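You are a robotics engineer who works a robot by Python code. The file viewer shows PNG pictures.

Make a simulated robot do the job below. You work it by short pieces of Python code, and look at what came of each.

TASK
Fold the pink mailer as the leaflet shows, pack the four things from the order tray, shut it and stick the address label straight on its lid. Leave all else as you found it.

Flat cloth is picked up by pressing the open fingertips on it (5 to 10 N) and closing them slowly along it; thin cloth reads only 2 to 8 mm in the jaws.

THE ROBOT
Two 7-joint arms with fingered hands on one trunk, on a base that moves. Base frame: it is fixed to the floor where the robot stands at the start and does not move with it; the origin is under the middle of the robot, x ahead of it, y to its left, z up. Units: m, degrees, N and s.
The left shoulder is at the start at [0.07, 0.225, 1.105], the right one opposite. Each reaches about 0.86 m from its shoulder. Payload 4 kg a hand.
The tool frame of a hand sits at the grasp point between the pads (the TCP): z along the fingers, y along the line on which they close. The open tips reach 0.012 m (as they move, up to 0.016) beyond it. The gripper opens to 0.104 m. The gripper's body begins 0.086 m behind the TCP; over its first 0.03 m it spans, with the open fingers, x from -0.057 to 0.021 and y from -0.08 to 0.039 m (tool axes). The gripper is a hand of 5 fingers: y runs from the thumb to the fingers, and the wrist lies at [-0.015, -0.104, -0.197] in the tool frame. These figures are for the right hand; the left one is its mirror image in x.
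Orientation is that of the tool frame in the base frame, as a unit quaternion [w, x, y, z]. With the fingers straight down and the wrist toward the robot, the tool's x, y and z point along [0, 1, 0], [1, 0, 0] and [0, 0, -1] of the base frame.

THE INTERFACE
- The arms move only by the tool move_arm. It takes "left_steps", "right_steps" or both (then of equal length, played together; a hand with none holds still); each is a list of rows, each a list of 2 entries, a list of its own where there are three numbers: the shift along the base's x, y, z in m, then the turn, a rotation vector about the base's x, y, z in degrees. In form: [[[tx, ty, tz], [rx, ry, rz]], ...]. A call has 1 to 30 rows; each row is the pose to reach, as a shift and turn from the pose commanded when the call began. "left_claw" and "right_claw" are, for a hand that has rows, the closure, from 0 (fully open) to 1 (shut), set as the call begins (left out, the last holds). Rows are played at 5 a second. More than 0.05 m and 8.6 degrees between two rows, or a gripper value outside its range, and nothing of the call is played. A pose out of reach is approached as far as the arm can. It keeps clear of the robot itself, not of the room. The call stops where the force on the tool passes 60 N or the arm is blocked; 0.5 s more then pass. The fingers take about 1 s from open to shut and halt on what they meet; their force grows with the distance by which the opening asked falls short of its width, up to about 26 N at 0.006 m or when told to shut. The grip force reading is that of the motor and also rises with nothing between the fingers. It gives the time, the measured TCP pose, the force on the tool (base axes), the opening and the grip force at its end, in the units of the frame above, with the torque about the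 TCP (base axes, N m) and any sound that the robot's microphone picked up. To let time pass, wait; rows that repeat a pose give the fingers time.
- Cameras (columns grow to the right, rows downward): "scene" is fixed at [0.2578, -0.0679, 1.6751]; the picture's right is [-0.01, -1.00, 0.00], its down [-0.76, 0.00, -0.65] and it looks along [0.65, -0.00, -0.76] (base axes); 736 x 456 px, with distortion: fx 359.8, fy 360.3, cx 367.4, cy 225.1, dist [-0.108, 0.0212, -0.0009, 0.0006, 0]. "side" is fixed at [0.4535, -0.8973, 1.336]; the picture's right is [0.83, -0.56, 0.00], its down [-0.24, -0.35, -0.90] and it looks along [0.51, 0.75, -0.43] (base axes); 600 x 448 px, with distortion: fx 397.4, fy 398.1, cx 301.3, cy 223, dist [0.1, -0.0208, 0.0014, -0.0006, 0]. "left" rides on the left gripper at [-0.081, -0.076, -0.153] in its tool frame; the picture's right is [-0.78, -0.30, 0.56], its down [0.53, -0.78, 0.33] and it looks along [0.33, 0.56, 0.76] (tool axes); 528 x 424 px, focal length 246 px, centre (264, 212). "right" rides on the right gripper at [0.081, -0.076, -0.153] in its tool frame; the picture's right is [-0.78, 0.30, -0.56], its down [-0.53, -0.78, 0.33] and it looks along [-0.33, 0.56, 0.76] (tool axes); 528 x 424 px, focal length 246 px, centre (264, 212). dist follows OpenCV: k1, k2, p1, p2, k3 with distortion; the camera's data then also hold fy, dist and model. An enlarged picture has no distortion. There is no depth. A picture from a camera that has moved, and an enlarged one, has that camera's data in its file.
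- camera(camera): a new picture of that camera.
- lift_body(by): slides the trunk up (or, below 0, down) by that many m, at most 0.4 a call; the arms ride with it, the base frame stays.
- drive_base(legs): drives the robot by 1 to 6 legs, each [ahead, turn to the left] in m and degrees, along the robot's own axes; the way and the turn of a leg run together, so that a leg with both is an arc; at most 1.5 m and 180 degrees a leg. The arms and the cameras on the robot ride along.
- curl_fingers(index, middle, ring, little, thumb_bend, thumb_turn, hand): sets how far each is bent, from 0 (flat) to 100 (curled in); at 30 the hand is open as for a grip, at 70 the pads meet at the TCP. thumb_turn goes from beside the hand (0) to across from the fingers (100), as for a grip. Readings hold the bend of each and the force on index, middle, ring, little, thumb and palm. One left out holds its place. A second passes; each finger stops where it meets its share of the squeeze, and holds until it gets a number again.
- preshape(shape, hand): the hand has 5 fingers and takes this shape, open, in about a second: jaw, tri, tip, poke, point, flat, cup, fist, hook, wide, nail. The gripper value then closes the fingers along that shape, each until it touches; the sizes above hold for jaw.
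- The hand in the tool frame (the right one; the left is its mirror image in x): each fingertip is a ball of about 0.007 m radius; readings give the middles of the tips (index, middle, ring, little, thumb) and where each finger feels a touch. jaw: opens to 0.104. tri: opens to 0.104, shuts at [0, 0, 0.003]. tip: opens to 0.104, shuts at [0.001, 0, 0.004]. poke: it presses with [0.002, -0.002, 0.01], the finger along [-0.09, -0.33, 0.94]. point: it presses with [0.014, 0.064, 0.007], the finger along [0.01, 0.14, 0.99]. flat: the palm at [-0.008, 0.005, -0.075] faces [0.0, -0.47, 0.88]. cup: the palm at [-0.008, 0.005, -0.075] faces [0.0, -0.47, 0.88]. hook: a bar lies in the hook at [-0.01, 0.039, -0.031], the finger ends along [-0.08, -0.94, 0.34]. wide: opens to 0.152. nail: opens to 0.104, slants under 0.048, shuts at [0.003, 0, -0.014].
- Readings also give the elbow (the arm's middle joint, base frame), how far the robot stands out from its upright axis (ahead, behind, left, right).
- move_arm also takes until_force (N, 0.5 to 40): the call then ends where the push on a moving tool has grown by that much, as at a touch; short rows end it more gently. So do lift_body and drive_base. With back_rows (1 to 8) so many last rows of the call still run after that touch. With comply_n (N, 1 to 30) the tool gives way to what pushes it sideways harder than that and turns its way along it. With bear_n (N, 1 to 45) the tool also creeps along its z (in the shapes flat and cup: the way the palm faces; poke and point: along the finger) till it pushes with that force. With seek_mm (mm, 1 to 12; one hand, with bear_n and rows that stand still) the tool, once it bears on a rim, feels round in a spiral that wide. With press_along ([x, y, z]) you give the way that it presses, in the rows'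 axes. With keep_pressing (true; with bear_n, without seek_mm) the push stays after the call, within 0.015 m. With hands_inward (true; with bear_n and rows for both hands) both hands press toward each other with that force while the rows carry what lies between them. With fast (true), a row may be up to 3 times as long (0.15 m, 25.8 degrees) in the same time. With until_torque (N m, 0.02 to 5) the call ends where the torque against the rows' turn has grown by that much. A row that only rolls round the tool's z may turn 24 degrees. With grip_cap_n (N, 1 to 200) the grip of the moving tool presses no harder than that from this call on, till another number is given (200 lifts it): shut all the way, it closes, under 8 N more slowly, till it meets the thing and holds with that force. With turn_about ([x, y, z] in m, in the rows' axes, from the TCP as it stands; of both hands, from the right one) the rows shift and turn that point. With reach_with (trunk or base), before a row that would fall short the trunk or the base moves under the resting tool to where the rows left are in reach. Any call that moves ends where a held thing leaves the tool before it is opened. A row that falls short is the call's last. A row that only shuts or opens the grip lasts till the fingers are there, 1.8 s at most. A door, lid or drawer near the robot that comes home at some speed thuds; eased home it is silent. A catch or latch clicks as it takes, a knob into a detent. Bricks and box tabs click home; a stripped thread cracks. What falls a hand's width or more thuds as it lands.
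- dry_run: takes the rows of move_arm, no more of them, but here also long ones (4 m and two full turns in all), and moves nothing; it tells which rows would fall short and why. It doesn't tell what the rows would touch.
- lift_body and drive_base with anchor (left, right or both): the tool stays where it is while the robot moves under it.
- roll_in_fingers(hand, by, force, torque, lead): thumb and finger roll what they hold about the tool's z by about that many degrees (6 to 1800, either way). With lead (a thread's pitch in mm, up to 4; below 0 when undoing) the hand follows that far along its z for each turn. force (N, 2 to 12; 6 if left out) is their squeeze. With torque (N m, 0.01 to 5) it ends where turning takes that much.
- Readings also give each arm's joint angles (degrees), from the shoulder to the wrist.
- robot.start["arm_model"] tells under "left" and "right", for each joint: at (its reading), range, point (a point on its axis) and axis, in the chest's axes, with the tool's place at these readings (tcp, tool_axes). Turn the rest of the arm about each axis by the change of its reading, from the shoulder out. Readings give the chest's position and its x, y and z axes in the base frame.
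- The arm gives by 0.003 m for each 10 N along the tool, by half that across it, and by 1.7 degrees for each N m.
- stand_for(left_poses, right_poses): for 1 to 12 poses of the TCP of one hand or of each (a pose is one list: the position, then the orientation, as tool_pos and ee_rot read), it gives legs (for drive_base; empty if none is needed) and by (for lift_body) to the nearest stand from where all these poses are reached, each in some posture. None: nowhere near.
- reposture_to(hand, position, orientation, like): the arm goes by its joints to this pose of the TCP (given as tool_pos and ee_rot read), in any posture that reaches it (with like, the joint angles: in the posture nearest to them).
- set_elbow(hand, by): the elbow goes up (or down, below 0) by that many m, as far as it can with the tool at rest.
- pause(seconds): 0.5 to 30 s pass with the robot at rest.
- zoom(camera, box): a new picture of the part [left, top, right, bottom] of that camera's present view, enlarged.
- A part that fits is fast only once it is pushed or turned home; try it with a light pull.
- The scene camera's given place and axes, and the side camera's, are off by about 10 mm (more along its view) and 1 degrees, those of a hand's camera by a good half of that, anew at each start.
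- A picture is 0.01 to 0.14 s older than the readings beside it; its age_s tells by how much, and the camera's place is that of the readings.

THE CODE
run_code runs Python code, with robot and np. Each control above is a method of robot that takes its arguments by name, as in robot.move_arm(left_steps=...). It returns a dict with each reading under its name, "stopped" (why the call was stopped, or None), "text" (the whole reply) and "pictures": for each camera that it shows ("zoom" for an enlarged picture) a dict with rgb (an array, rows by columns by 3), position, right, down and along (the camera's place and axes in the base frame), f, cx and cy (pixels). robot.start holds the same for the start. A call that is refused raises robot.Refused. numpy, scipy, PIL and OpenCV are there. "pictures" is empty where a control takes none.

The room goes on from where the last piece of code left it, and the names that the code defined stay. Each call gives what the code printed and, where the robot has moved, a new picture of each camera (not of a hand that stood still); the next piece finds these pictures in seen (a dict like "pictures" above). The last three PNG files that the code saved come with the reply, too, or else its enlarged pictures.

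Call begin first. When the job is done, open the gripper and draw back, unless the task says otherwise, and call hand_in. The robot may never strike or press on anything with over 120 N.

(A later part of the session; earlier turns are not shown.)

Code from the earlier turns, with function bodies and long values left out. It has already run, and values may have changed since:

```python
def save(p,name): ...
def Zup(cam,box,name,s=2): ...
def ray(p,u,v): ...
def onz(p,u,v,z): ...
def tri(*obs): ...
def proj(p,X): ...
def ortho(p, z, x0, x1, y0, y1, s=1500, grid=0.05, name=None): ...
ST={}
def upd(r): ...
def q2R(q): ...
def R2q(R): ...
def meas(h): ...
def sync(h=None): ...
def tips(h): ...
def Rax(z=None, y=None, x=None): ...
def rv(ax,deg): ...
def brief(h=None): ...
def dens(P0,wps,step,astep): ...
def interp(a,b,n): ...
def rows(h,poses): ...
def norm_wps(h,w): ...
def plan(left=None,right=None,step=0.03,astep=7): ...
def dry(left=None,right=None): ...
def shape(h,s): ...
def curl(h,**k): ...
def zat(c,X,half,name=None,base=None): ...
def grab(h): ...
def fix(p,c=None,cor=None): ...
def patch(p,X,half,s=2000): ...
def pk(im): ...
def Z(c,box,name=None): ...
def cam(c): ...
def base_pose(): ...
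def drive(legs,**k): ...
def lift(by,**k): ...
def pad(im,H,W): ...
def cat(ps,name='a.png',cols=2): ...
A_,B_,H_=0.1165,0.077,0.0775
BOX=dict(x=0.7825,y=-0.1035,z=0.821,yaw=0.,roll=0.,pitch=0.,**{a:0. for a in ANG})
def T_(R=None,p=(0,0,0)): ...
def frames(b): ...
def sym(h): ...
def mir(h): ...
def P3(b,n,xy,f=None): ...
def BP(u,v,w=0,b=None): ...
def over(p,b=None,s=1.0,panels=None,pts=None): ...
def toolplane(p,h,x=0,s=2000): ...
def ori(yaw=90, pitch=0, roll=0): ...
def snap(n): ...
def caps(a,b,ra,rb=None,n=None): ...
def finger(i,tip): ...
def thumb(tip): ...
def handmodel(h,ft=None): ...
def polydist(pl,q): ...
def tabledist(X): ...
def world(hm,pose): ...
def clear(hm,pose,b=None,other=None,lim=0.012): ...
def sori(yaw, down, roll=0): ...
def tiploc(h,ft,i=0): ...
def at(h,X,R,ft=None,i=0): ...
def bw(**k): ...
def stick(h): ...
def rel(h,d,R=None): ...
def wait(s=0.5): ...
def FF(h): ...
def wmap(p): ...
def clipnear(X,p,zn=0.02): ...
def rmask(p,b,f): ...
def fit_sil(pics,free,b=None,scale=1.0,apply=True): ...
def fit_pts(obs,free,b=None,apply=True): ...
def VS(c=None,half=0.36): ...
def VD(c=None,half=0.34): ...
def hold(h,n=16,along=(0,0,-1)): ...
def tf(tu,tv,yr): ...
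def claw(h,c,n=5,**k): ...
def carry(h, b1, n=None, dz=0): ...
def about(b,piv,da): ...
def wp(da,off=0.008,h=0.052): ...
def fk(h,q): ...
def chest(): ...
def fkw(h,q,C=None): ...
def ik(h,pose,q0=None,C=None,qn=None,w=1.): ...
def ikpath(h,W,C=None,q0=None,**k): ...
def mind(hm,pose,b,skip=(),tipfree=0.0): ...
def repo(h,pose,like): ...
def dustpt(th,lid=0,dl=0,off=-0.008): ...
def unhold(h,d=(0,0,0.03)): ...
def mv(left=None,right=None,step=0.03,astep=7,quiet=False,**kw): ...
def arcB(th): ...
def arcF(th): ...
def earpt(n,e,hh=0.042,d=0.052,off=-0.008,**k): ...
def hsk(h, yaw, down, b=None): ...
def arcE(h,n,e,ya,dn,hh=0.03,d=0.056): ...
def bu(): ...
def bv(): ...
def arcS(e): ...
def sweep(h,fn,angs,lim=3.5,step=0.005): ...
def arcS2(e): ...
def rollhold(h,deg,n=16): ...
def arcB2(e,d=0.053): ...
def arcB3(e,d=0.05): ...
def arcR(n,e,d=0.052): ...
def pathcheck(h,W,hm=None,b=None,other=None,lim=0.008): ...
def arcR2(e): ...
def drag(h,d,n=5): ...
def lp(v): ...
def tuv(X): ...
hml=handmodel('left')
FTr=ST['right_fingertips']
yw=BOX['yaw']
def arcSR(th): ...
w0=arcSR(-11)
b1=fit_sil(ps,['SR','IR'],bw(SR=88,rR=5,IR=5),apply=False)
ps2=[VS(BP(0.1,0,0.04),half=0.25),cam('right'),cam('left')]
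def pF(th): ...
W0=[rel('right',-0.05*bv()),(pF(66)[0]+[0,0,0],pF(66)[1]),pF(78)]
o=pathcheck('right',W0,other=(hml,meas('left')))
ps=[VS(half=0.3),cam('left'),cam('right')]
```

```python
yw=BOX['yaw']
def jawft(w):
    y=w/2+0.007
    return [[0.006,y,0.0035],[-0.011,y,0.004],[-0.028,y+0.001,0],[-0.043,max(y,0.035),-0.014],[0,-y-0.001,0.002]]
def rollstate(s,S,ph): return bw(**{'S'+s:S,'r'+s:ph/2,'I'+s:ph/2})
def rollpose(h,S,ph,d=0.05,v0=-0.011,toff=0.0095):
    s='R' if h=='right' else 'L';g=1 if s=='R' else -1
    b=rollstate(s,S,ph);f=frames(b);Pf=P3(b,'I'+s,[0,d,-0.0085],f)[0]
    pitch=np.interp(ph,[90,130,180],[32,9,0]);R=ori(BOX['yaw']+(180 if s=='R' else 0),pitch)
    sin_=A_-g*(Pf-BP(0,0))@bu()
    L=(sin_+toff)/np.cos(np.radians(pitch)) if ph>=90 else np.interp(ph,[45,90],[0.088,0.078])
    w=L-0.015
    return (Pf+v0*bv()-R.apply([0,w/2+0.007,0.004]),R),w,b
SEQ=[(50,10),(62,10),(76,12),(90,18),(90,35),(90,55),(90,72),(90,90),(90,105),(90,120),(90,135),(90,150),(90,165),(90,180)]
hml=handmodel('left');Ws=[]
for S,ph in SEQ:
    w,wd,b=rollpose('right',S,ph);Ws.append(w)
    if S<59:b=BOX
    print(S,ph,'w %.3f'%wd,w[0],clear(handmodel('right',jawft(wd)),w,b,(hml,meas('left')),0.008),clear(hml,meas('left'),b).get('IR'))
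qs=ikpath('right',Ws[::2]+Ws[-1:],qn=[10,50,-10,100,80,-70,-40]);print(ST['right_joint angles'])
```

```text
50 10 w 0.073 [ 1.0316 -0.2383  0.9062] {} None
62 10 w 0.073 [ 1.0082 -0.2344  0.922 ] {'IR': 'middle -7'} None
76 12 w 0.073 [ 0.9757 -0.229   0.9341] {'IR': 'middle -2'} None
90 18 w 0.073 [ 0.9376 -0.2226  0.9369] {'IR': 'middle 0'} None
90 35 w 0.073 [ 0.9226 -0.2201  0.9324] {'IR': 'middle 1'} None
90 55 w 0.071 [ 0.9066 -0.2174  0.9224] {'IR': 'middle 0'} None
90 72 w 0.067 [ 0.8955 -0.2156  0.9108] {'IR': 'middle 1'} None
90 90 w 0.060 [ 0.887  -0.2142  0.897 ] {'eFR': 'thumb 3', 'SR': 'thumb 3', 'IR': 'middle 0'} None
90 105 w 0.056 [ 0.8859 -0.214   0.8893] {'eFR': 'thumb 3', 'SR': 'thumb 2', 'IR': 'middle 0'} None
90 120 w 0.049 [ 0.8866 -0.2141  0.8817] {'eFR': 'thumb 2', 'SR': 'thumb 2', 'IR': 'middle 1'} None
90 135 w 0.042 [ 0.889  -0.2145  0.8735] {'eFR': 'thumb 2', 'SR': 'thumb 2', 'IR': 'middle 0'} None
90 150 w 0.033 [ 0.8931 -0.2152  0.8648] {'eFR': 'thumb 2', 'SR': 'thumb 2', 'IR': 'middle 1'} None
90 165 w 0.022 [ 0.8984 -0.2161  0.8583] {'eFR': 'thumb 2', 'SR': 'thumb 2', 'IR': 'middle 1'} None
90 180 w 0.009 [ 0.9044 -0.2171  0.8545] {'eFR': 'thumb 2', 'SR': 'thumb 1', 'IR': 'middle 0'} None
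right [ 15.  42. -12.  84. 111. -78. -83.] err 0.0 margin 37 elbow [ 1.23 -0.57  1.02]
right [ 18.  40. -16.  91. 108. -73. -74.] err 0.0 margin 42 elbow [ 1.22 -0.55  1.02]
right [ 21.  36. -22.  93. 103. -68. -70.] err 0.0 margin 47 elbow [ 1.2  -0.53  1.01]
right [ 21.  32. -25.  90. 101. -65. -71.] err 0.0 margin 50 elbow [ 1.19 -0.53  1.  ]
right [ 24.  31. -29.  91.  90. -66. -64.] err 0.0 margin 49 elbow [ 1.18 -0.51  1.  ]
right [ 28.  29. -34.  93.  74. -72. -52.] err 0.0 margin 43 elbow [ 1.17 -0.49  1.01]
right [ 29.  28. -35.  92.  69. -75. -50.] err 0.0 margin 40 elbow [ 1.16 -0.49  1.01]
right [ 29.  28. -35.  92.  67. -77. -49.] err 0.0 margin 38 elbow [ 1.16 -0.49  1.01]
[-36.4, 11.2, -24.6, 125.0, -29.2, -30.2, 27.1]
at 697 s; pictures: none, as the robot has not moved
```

```python
def cl(w): return float(np.clip(1-w/0.104,0,1))
w0,wd,_=rollpose('right',50,10)
mid=(BP(0.30,-0.12,0.12),ori(yw+150,35))
W0=[rel('right',-0.02*bv()+0.10*bu()+[0,0,0.01]),mid]
o=pathcheck('right',W0,other=(hml,meas('left')),lim=0.02);print(dry(right=W0+[w0]))
mv(right=W0);shape('right','jaw');claw('right',cl(wd));print(ST['right_fingertips'])
W1=[(w0[0]+0.03*bu(),w0[1]),w0];o=pathcheck('right',W1);assert not o
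mv(right=W1,step=0.02);print(ST['right_elbow'])
def rollstep(h,S,ph,lim=7,**k):
    w,wd,b=rollpose(h,S,ph,**k);kw={}
    if abs(wd-ST[h+'_width'])>0.004: kw[h+'_claw']=cl(wd)
    mv(**{h:w},step=0.004,astep=3,quiet=True,**kw);wait()
    print(S,ph,'w %.3f/%.3f'%(ST[h+'_width'],wd),FF(h),ST[h+'_finger forces'],FF('left' if h=='right' else 'right'))
    return max(ST[h+'_finger forces'])<lim
for S,ph in SEQ[1:6]:
    if not rollstep('right',S,ph):break
ps=[VS(BP(0.08,0,0.06),half=0.22),cam('right'),cam('left'),VD(BP(0.08,0,0.06),half=0.22)];b=rollstate('R',S,ph)
cat([over(p,b) for p in ps])
```

```text
right path {}
every row is in reach
right fingertips at the last pose, as now bent (base frame): [[0.962, -0.24, 0.979], [1.069, -0.236, 0.953], [1.076, -0.222, 0.956], [1.08, -0.211, 0.96], [1.017, -0.256, 0.947]]
right pos [ 1.07   -0.3554  0.9432] err [-0.4 -0.1  2.2] aerr 0.4 F [-0.3, 0.3, -0.3] w 0.0506 ff [0.1, 0.0, 0.0, 0.0, 0.1, 0.1] q [-66.0, 75.0, 25.9, 120.6, -5.3, 25.4, 55.9]
[[0.0058, 0.0447, 0.0037], [-0.0109, 0.0426, 0.0048], [-0.0275, 0.0449, 0.0003], [-0.043, 0.0456, -0.0143], [0.0001, -0.0439, 0.0022]]
right path {}
right pos [ 1.0319 -0.2401  0.9082] err [ 0.3 -1.8  2. ] aerr 0.4 F [-1.3, -0.5, 0.5] w 0.072 ff [0.0, 0.0, 0.0, 0.1, 0.0, 0.0] q [25.7, 57.5, -40.4, 84.9, -46.0, 62.6, 87.0]
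[1.285, -0.5523, 1.091]
62 10 w 0.072/0.073 [0.5 0.4 1.2] [0.0, 0.2, 0.0, 0.1, 0.1, 0.0] [ 0.6  0.9 15.1]
76 12 w 0.072/0.073 [ 0.1 -0.1 -0.5] [0.1, 0.4, 0.1, 0.0, 0.1, 0.0] [ 0.4  0.8 16.7]
90 18 w 0.071/0.073 [ 1.6 -0.6  0. ] [1.5, 0.1, 0.0, 0.0, 0.1, 0.0] [ 0.9  1.5 16.4]
90 35 w 0.071/0.073 [ 2.2 -0.4  0.4] [1.6, 0.0, 0.0, 0.0, 0.1, 0.1] [-0.1  0.4 14.9]
90 55 w 0.071/0.071 [1.6 0.1 1.5] [0.0, 1.7, 0.1, 0.0, 0.0, 0.0] [-1.1  1.4 16.5]
at 718 s; pictures: scene, right, side, a.png
```

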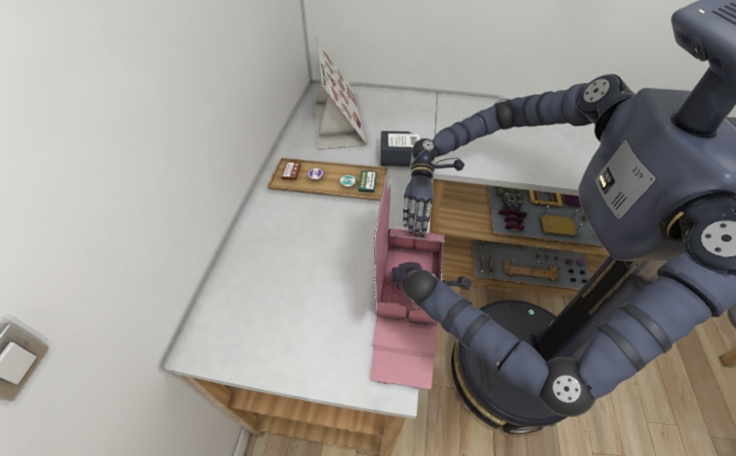

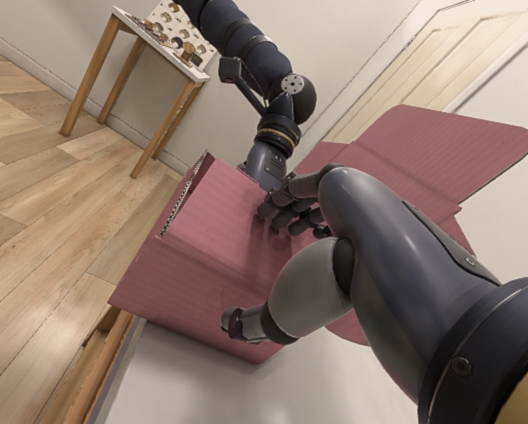

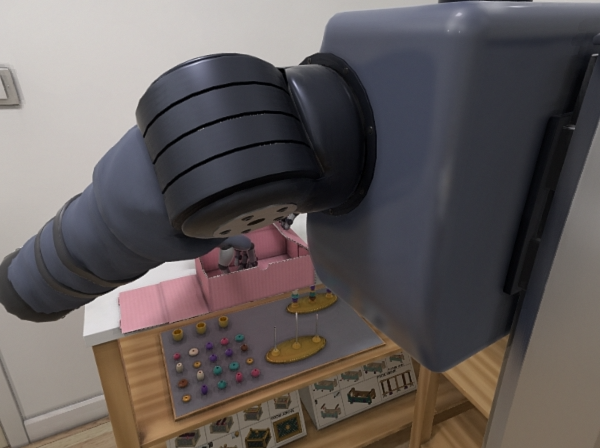

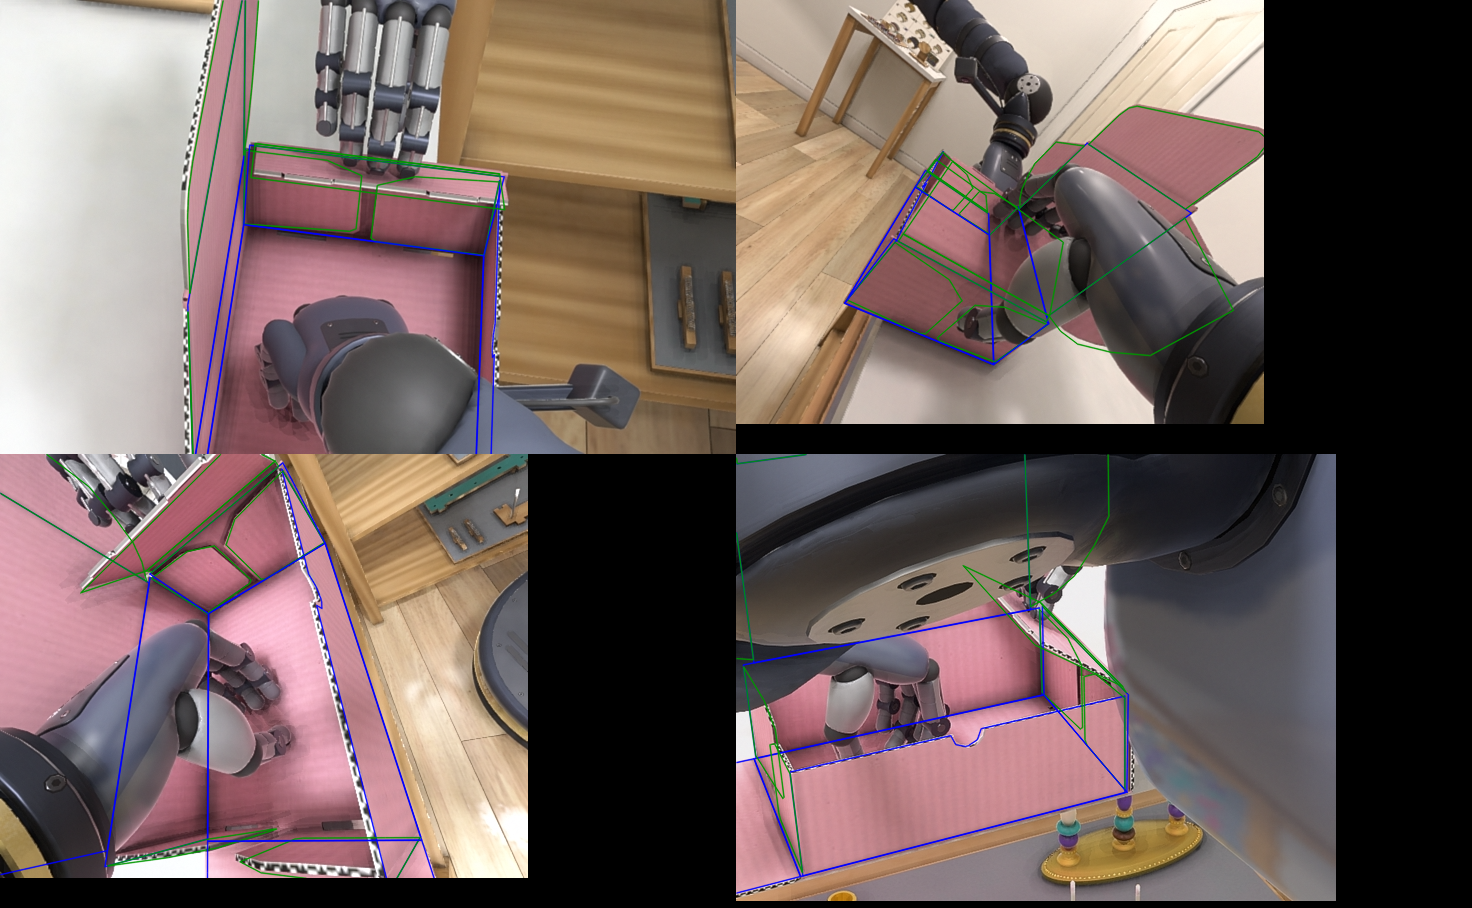

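```python
print(dry(right=[rollpose('right',S,ph)[0] for S,ph in SEQ[6:]]))
for S,ph in SEQ[6:9]:
    if not rollstep('right',S,ph,lim=5):break
ps=[VS(BP(0.08,0,0.06),half=0.16),cam('right'),cam('left'),VD(BP(0.08,0,0.06),half=0.16)];b=rollstate('R',S,ph)
cat([over(p,b,panels=['IR','SR']) for p in ps])
```

```text
every row is in reach
right fingertips at the last pose, as now bent (base frame): [[0.86, -0.217, 0.852], [0.863, -0.201, 0.852], [0.864, -0.185, 0.856], [0.866, -0.169, 0.87], [0.948, -0.226, 0.853]]
90 72 w 0.066/0.067 [ 1.8 -0.1  1.8] [0.0, 1.6, 0.0, 0.1, 0.0, 0.1] [ 0.1  2.3 16.3]
90 90 w 0.061/0.060 [0.5 0.5 1.8] [0.0, 1.8, 0.0, 0.0, 0.1, 0.0] [-0.5  1.4 15.7]
90 105 w 0.050/0.056 [ 1.6 -0.7  3.3] [0.0, 1.8, 0.0, 0.1, 2.0, 0.0] [ 0.1  1.  16.4]
at 723 s; pictures: scene, right, side, a.png
```

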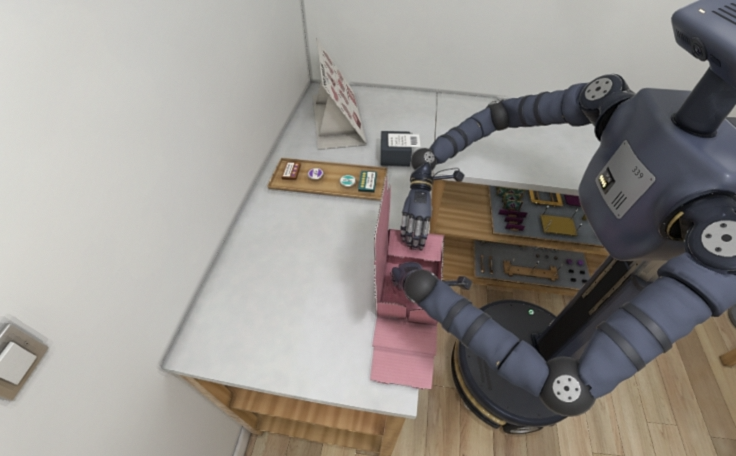

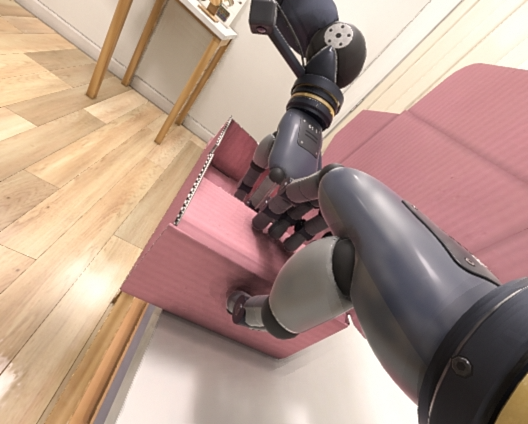

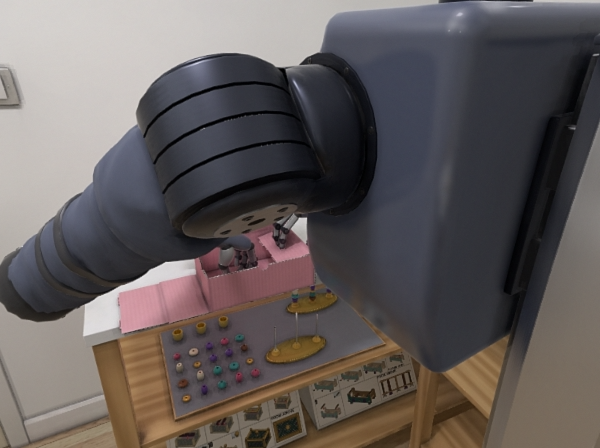

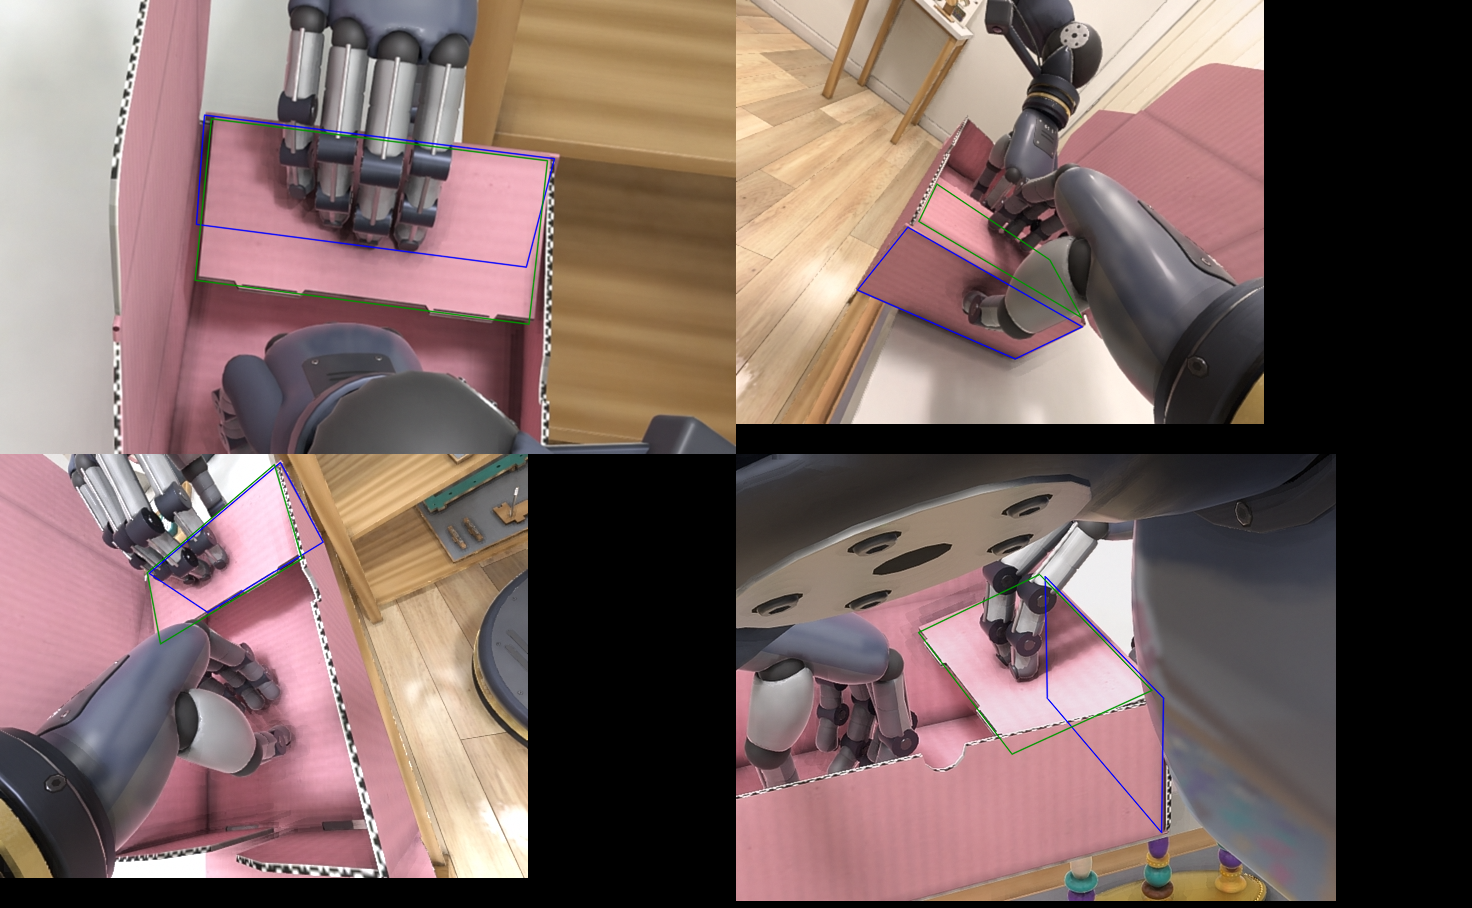

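```python
for S,ph in SEQ[9:13]:
    if not rollstep('right',S,ph,lim=9):break
print(tips('right')-BP(A_,0))
ps=[VS(BP(0.08,0,0.06),half=0.16),cam('right'),cam('left'),VD(BP(0.08,0,0.06),half=0.16)];b=rollstate('R',S,ph)
cat([over(p,b,panels=['IR','SR']) for p in ps])
```

```text
90 120 w 0.051/0.049 [0.4 0.9 2.6] [0.9, 0.1, 1.4, 0.1, 0.2, 0.0] [-0.3  0.7 15.2]
90 135 w 0.040/0.042 [2.5 0.1 2.1] [1.6, 0.7, 0.3, 0.1, 5.0, 0.0] [-0.7  1.  16.7]
90 150 w 0.033/0.033 [ 2.2 -0.5  3.6] [1.5, 0.3, 0.4, 0.0, 4.8, 0.0] [-1.1  1.  16.4]
90 165 w 0.020/0.022 [-2.1  0.6  1.6] [0.8, 0.3, 0.0, 0.1, 0.1, 0.1] [-3.4  1.3 17.1]
[[-0.0305 -0.0143  0.0377]
 [-0.0267  0.0036  0.0375]
 [-0.0276  0.02    0.0413]
 [-0.0181  0.034   0.0535]
 [ 0.0034 -0.0131  0.0372]]
at 730 s; pictures: scene, right, side, a.png
```

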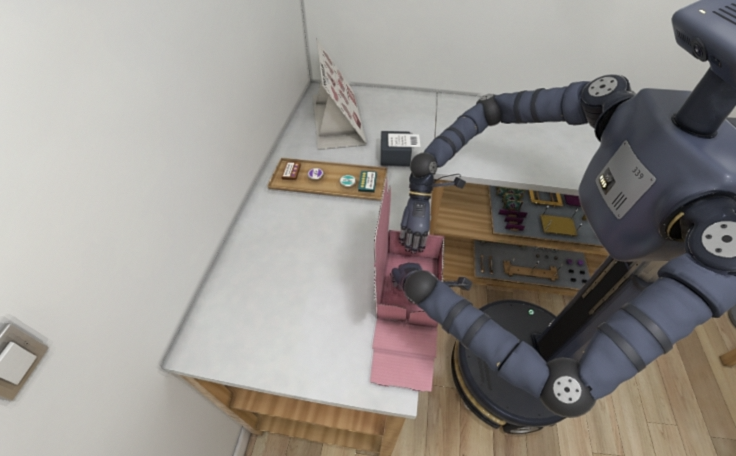

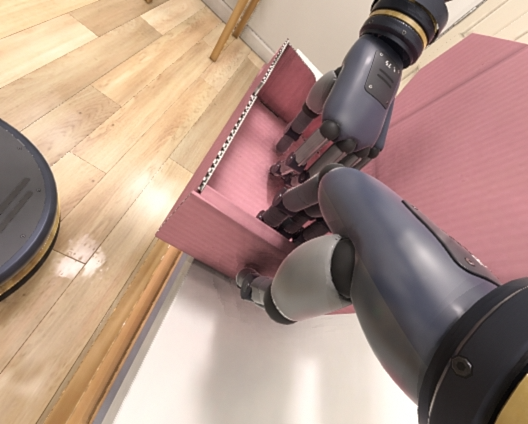

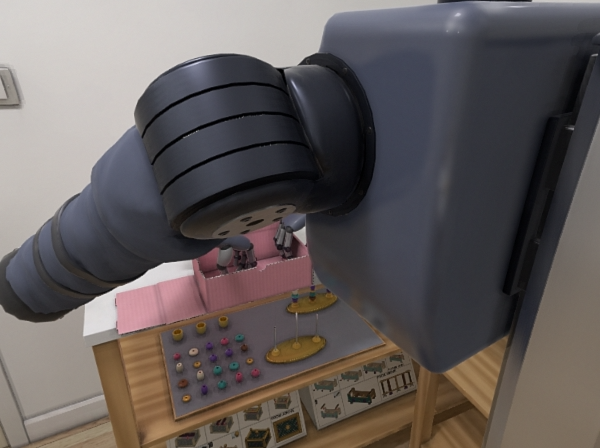

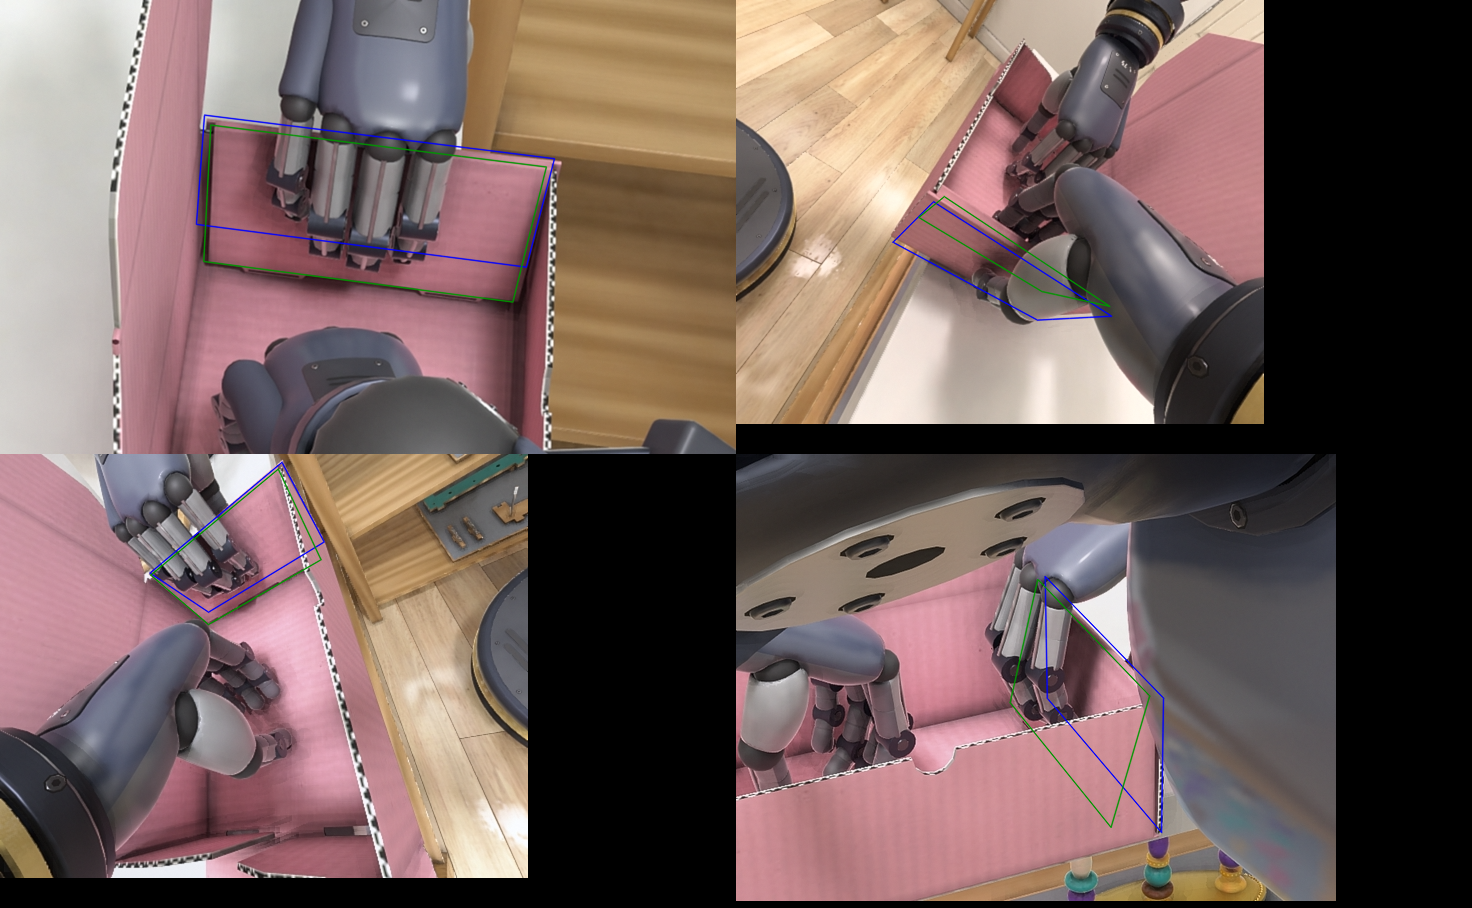

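```python
BOX['x']-=0.003;BOX['y']+=0.0005
w,wd,b=rollpose('right',90,180)
r=mv(right=[w]+[(None,None)]*6,step=0.002,astep=3,right_claw=1,grip_cap_n=14);wait();print(FF('right'),ST['right_finger forces'],ST['right_width'],FF('left'))
print(tips('right')-BP(A_,0))
ps=[VS(BP(0.08,0,0.06),half=0.16),cam('right'),Z('left',[110,0,350,190])]
cat(ps)
```

```text
right pos [ 0.9017 -0.2181  0.8567] err [ 0.3 -1.5  2.2] aerr 0.4 F [2.1, 0.8, 0.0] w 0.0129 ff [3.2, 3.3, 1.6, 0.3, 9.8, 0.0] q [52.2, 41.6, -72.0, 92.8, -93.7, 53.5, 137.5]
[1.7 1.  0.5] [3.1, 3.4, 1.6, 0.4, 10.0, 0.0] 0.012 [ 1.7 -1.4 17.1]
[[-0.0179 -0.0154  0.0332]
 [-0.0147  0.0001  0.0327]
 [-0.0124  0.017   0.0357]
 [-0.0095  0.0312  0.0476]
 [ 0.0032 -0.0132  0.0338]]
at 733 s; pictures: scene, right, left, side, a.png
```

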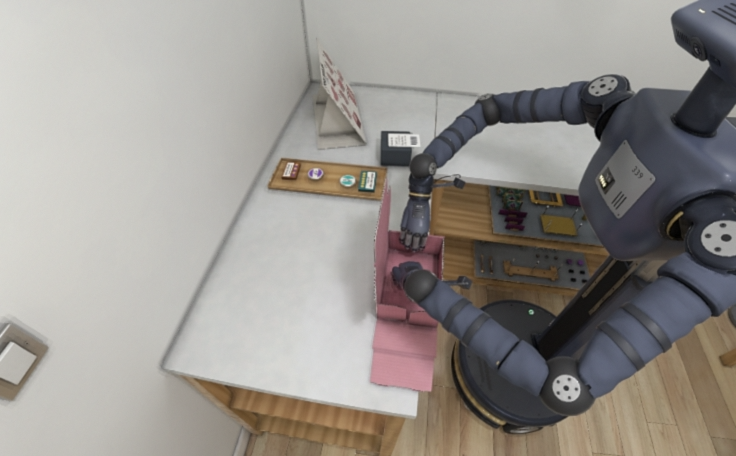

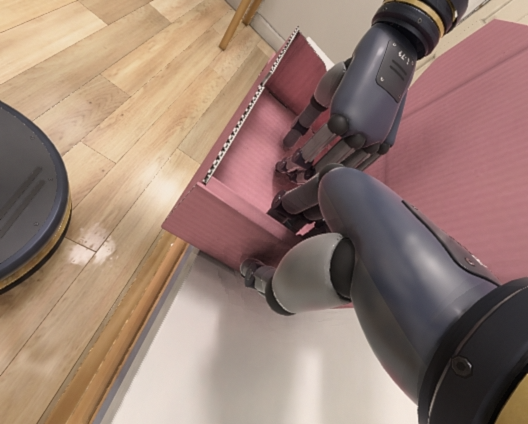

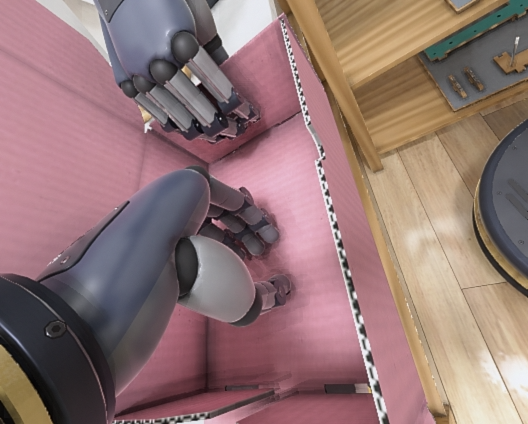

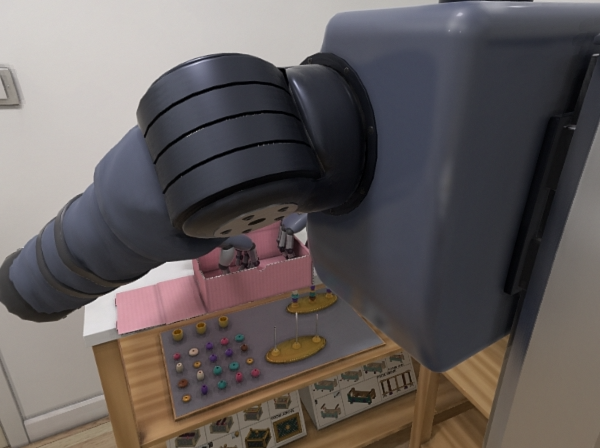

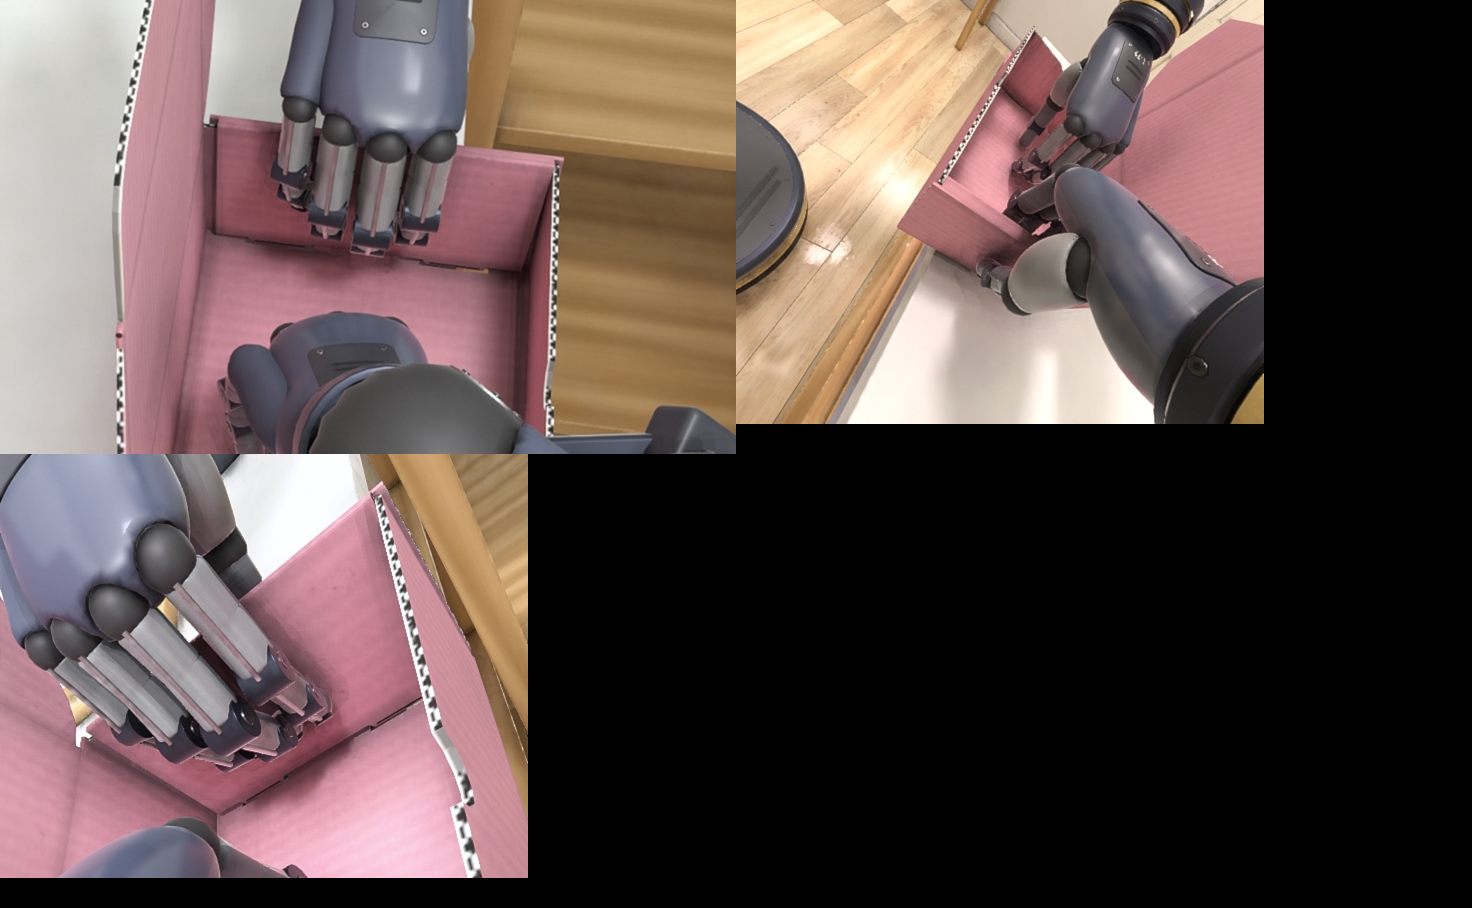

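```python
def extra(r): return [l for l in r['text'].split('\n') if not l.startswith(('time:','left_','right_','trunk travel','robot x','stands out','chest ','stops so far','stopped in')) and 'joints allow a turn' not in l]
print(extra(r),extra(ST),[k for k in ST if 'sound' in k or 'heard' in k])
_upd0=upd
def wait(s=0.5):
    r=upd(robot.pause(seconds=s));e=extra(r)
    if e: print('   >>',' | '.join(e))
    return r
cat([Z('left',[190,100,320,200]),VS(BP(0.11,-0.04,0.0),half=0.05),VS(BP(0.11,0.04,0.0),half=0.05)])
```

```text
[] [] []
at 733 s; pictures: a.png
```

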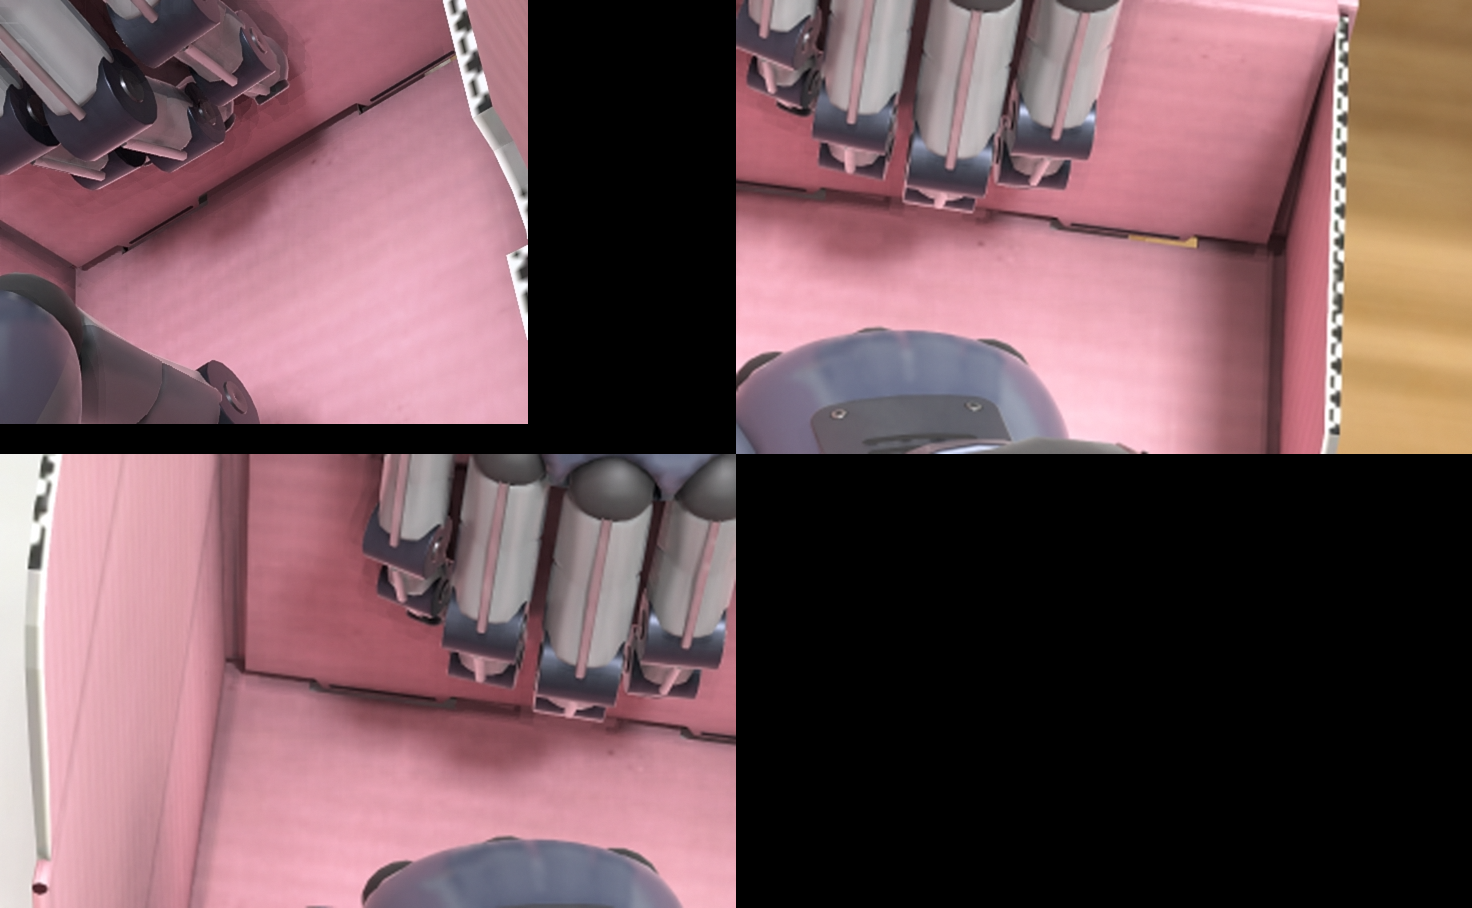

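```python
r=claw('right',0.72,5);wait(1);print(ST['right_finger forces'],ST['right_width'],FF('right'))
cat([Z('left',[190,100,320,200]),VS(BP(0.08,0,0.06),half=0.16),cam('right')])
```

```text
[0.6, 0.5, 0.0, 0.0, 0.0, 0.0] 0.0282 [-0.7  0.6  0.5]
at 737 s; pictures: scene, right, left, side, a.png
```

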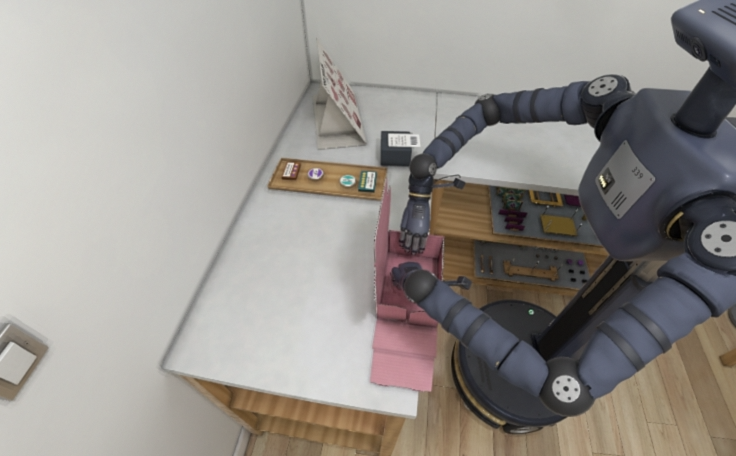

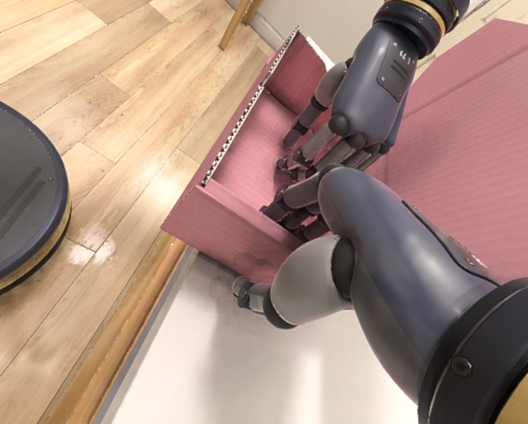

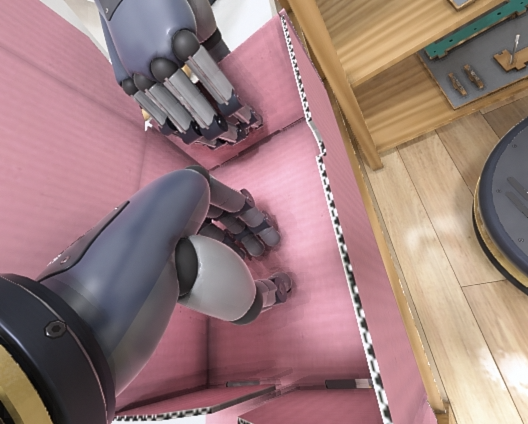

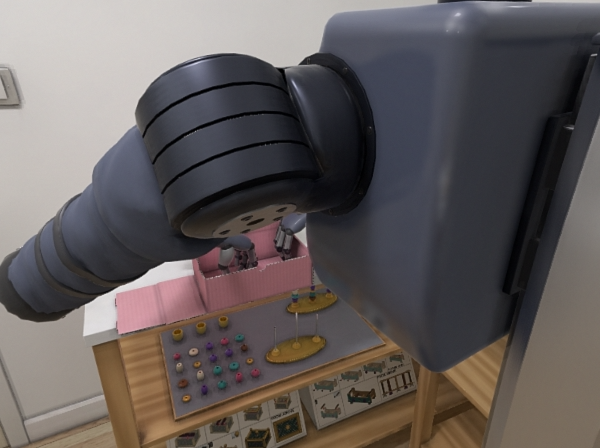

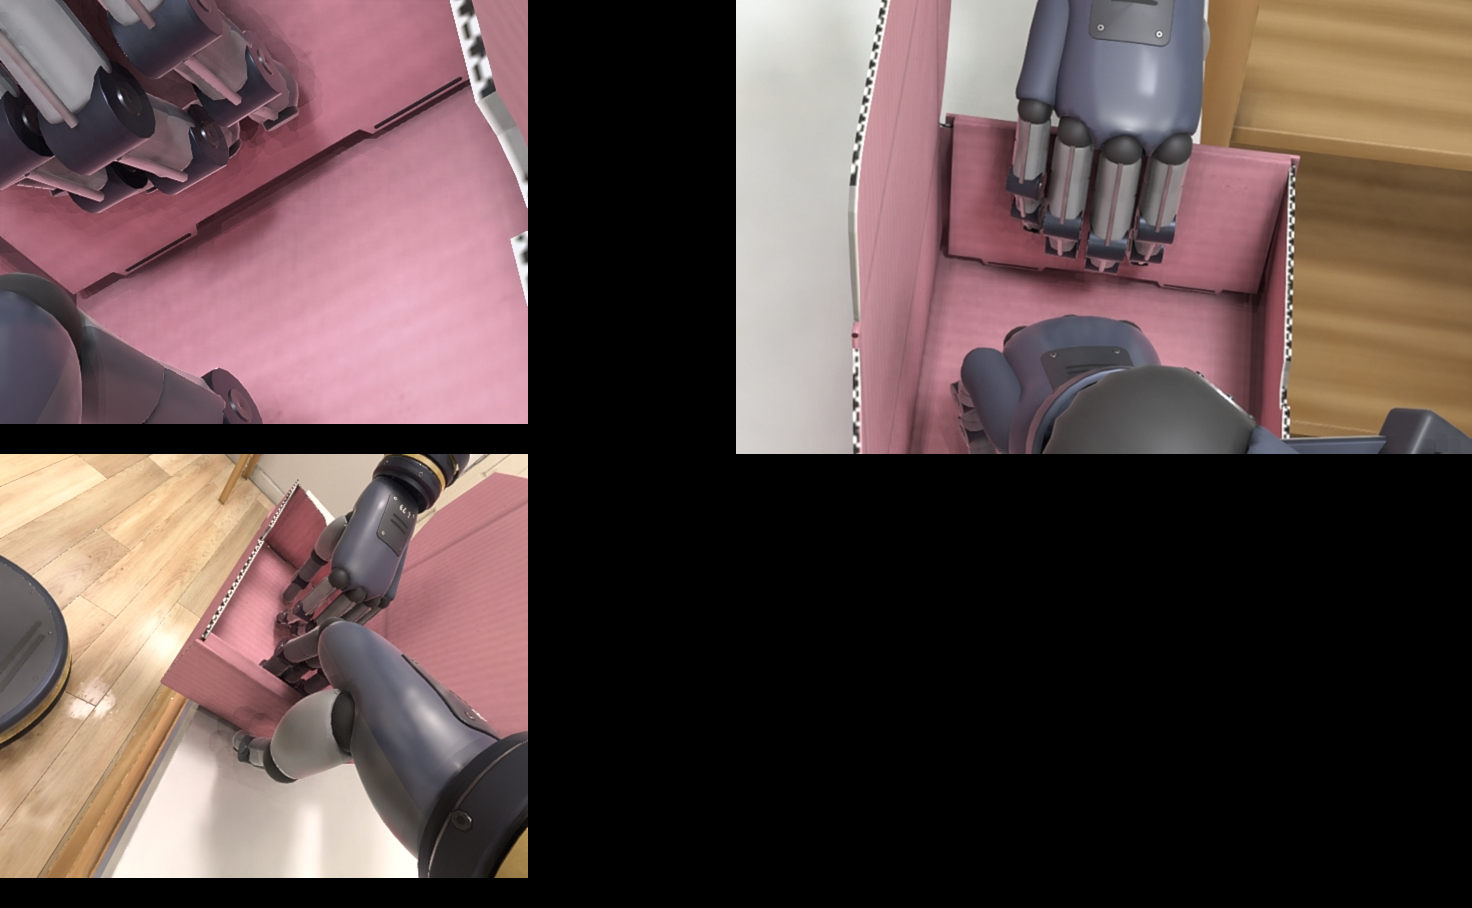

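```python
mv(right=rel('right',[0,0,-0.008]),step=0.004,quiet=True)
r=claw('right',1,7,grip_cap_n=22);wait();print(ST['right_finger forces'],ST['right_width'],FF('right'),FF('left'));print(tips('right')-BP(A_,0))
pa=[Z('left',[190,100,320,200]),VS(BP(0.08,0,0.06),half=0.16)]
for dz in(-0.002,-0.002):
    mv(right=rel('right',[0,0,dz]),step=0.001,quiet=True);wait();print(ST['right_finger forces'],ST['right_width'],FF('right'),meas('right')[0][2])
cat(pa+[Z('left',[190,100,320,200]),VS(BP(0.08,0,0.06),half=0.16)])
```

```text
[5.0, 3.1, 1.5, 0.1, 17.0, 0.1] 0.0153 [ 7.2 -1.6 -0.4] [-2.7  0.7 15. ]
[[-0.0164 -0.0158  0.0247]
 [-0.0144  0.001   0.0236]
 [-0.0116  0.0179  0.0258]
 [-0.01    0.0314  0.0379]
 [ 0.004  -0.0124  0.0253]]
[5.4, 3.3, 1.9, 0.0, 17.6, 0.1] 0.0151 [ 7.1 -2.3  1.3] 0.8468
[5.6, 3.3, 2.1, 0.0, 17.9, 0.0] 0.0151 [ 6.  -0.9  4.5] 0.8455
at 744 s; pictures: scene, right, side, a.png
```

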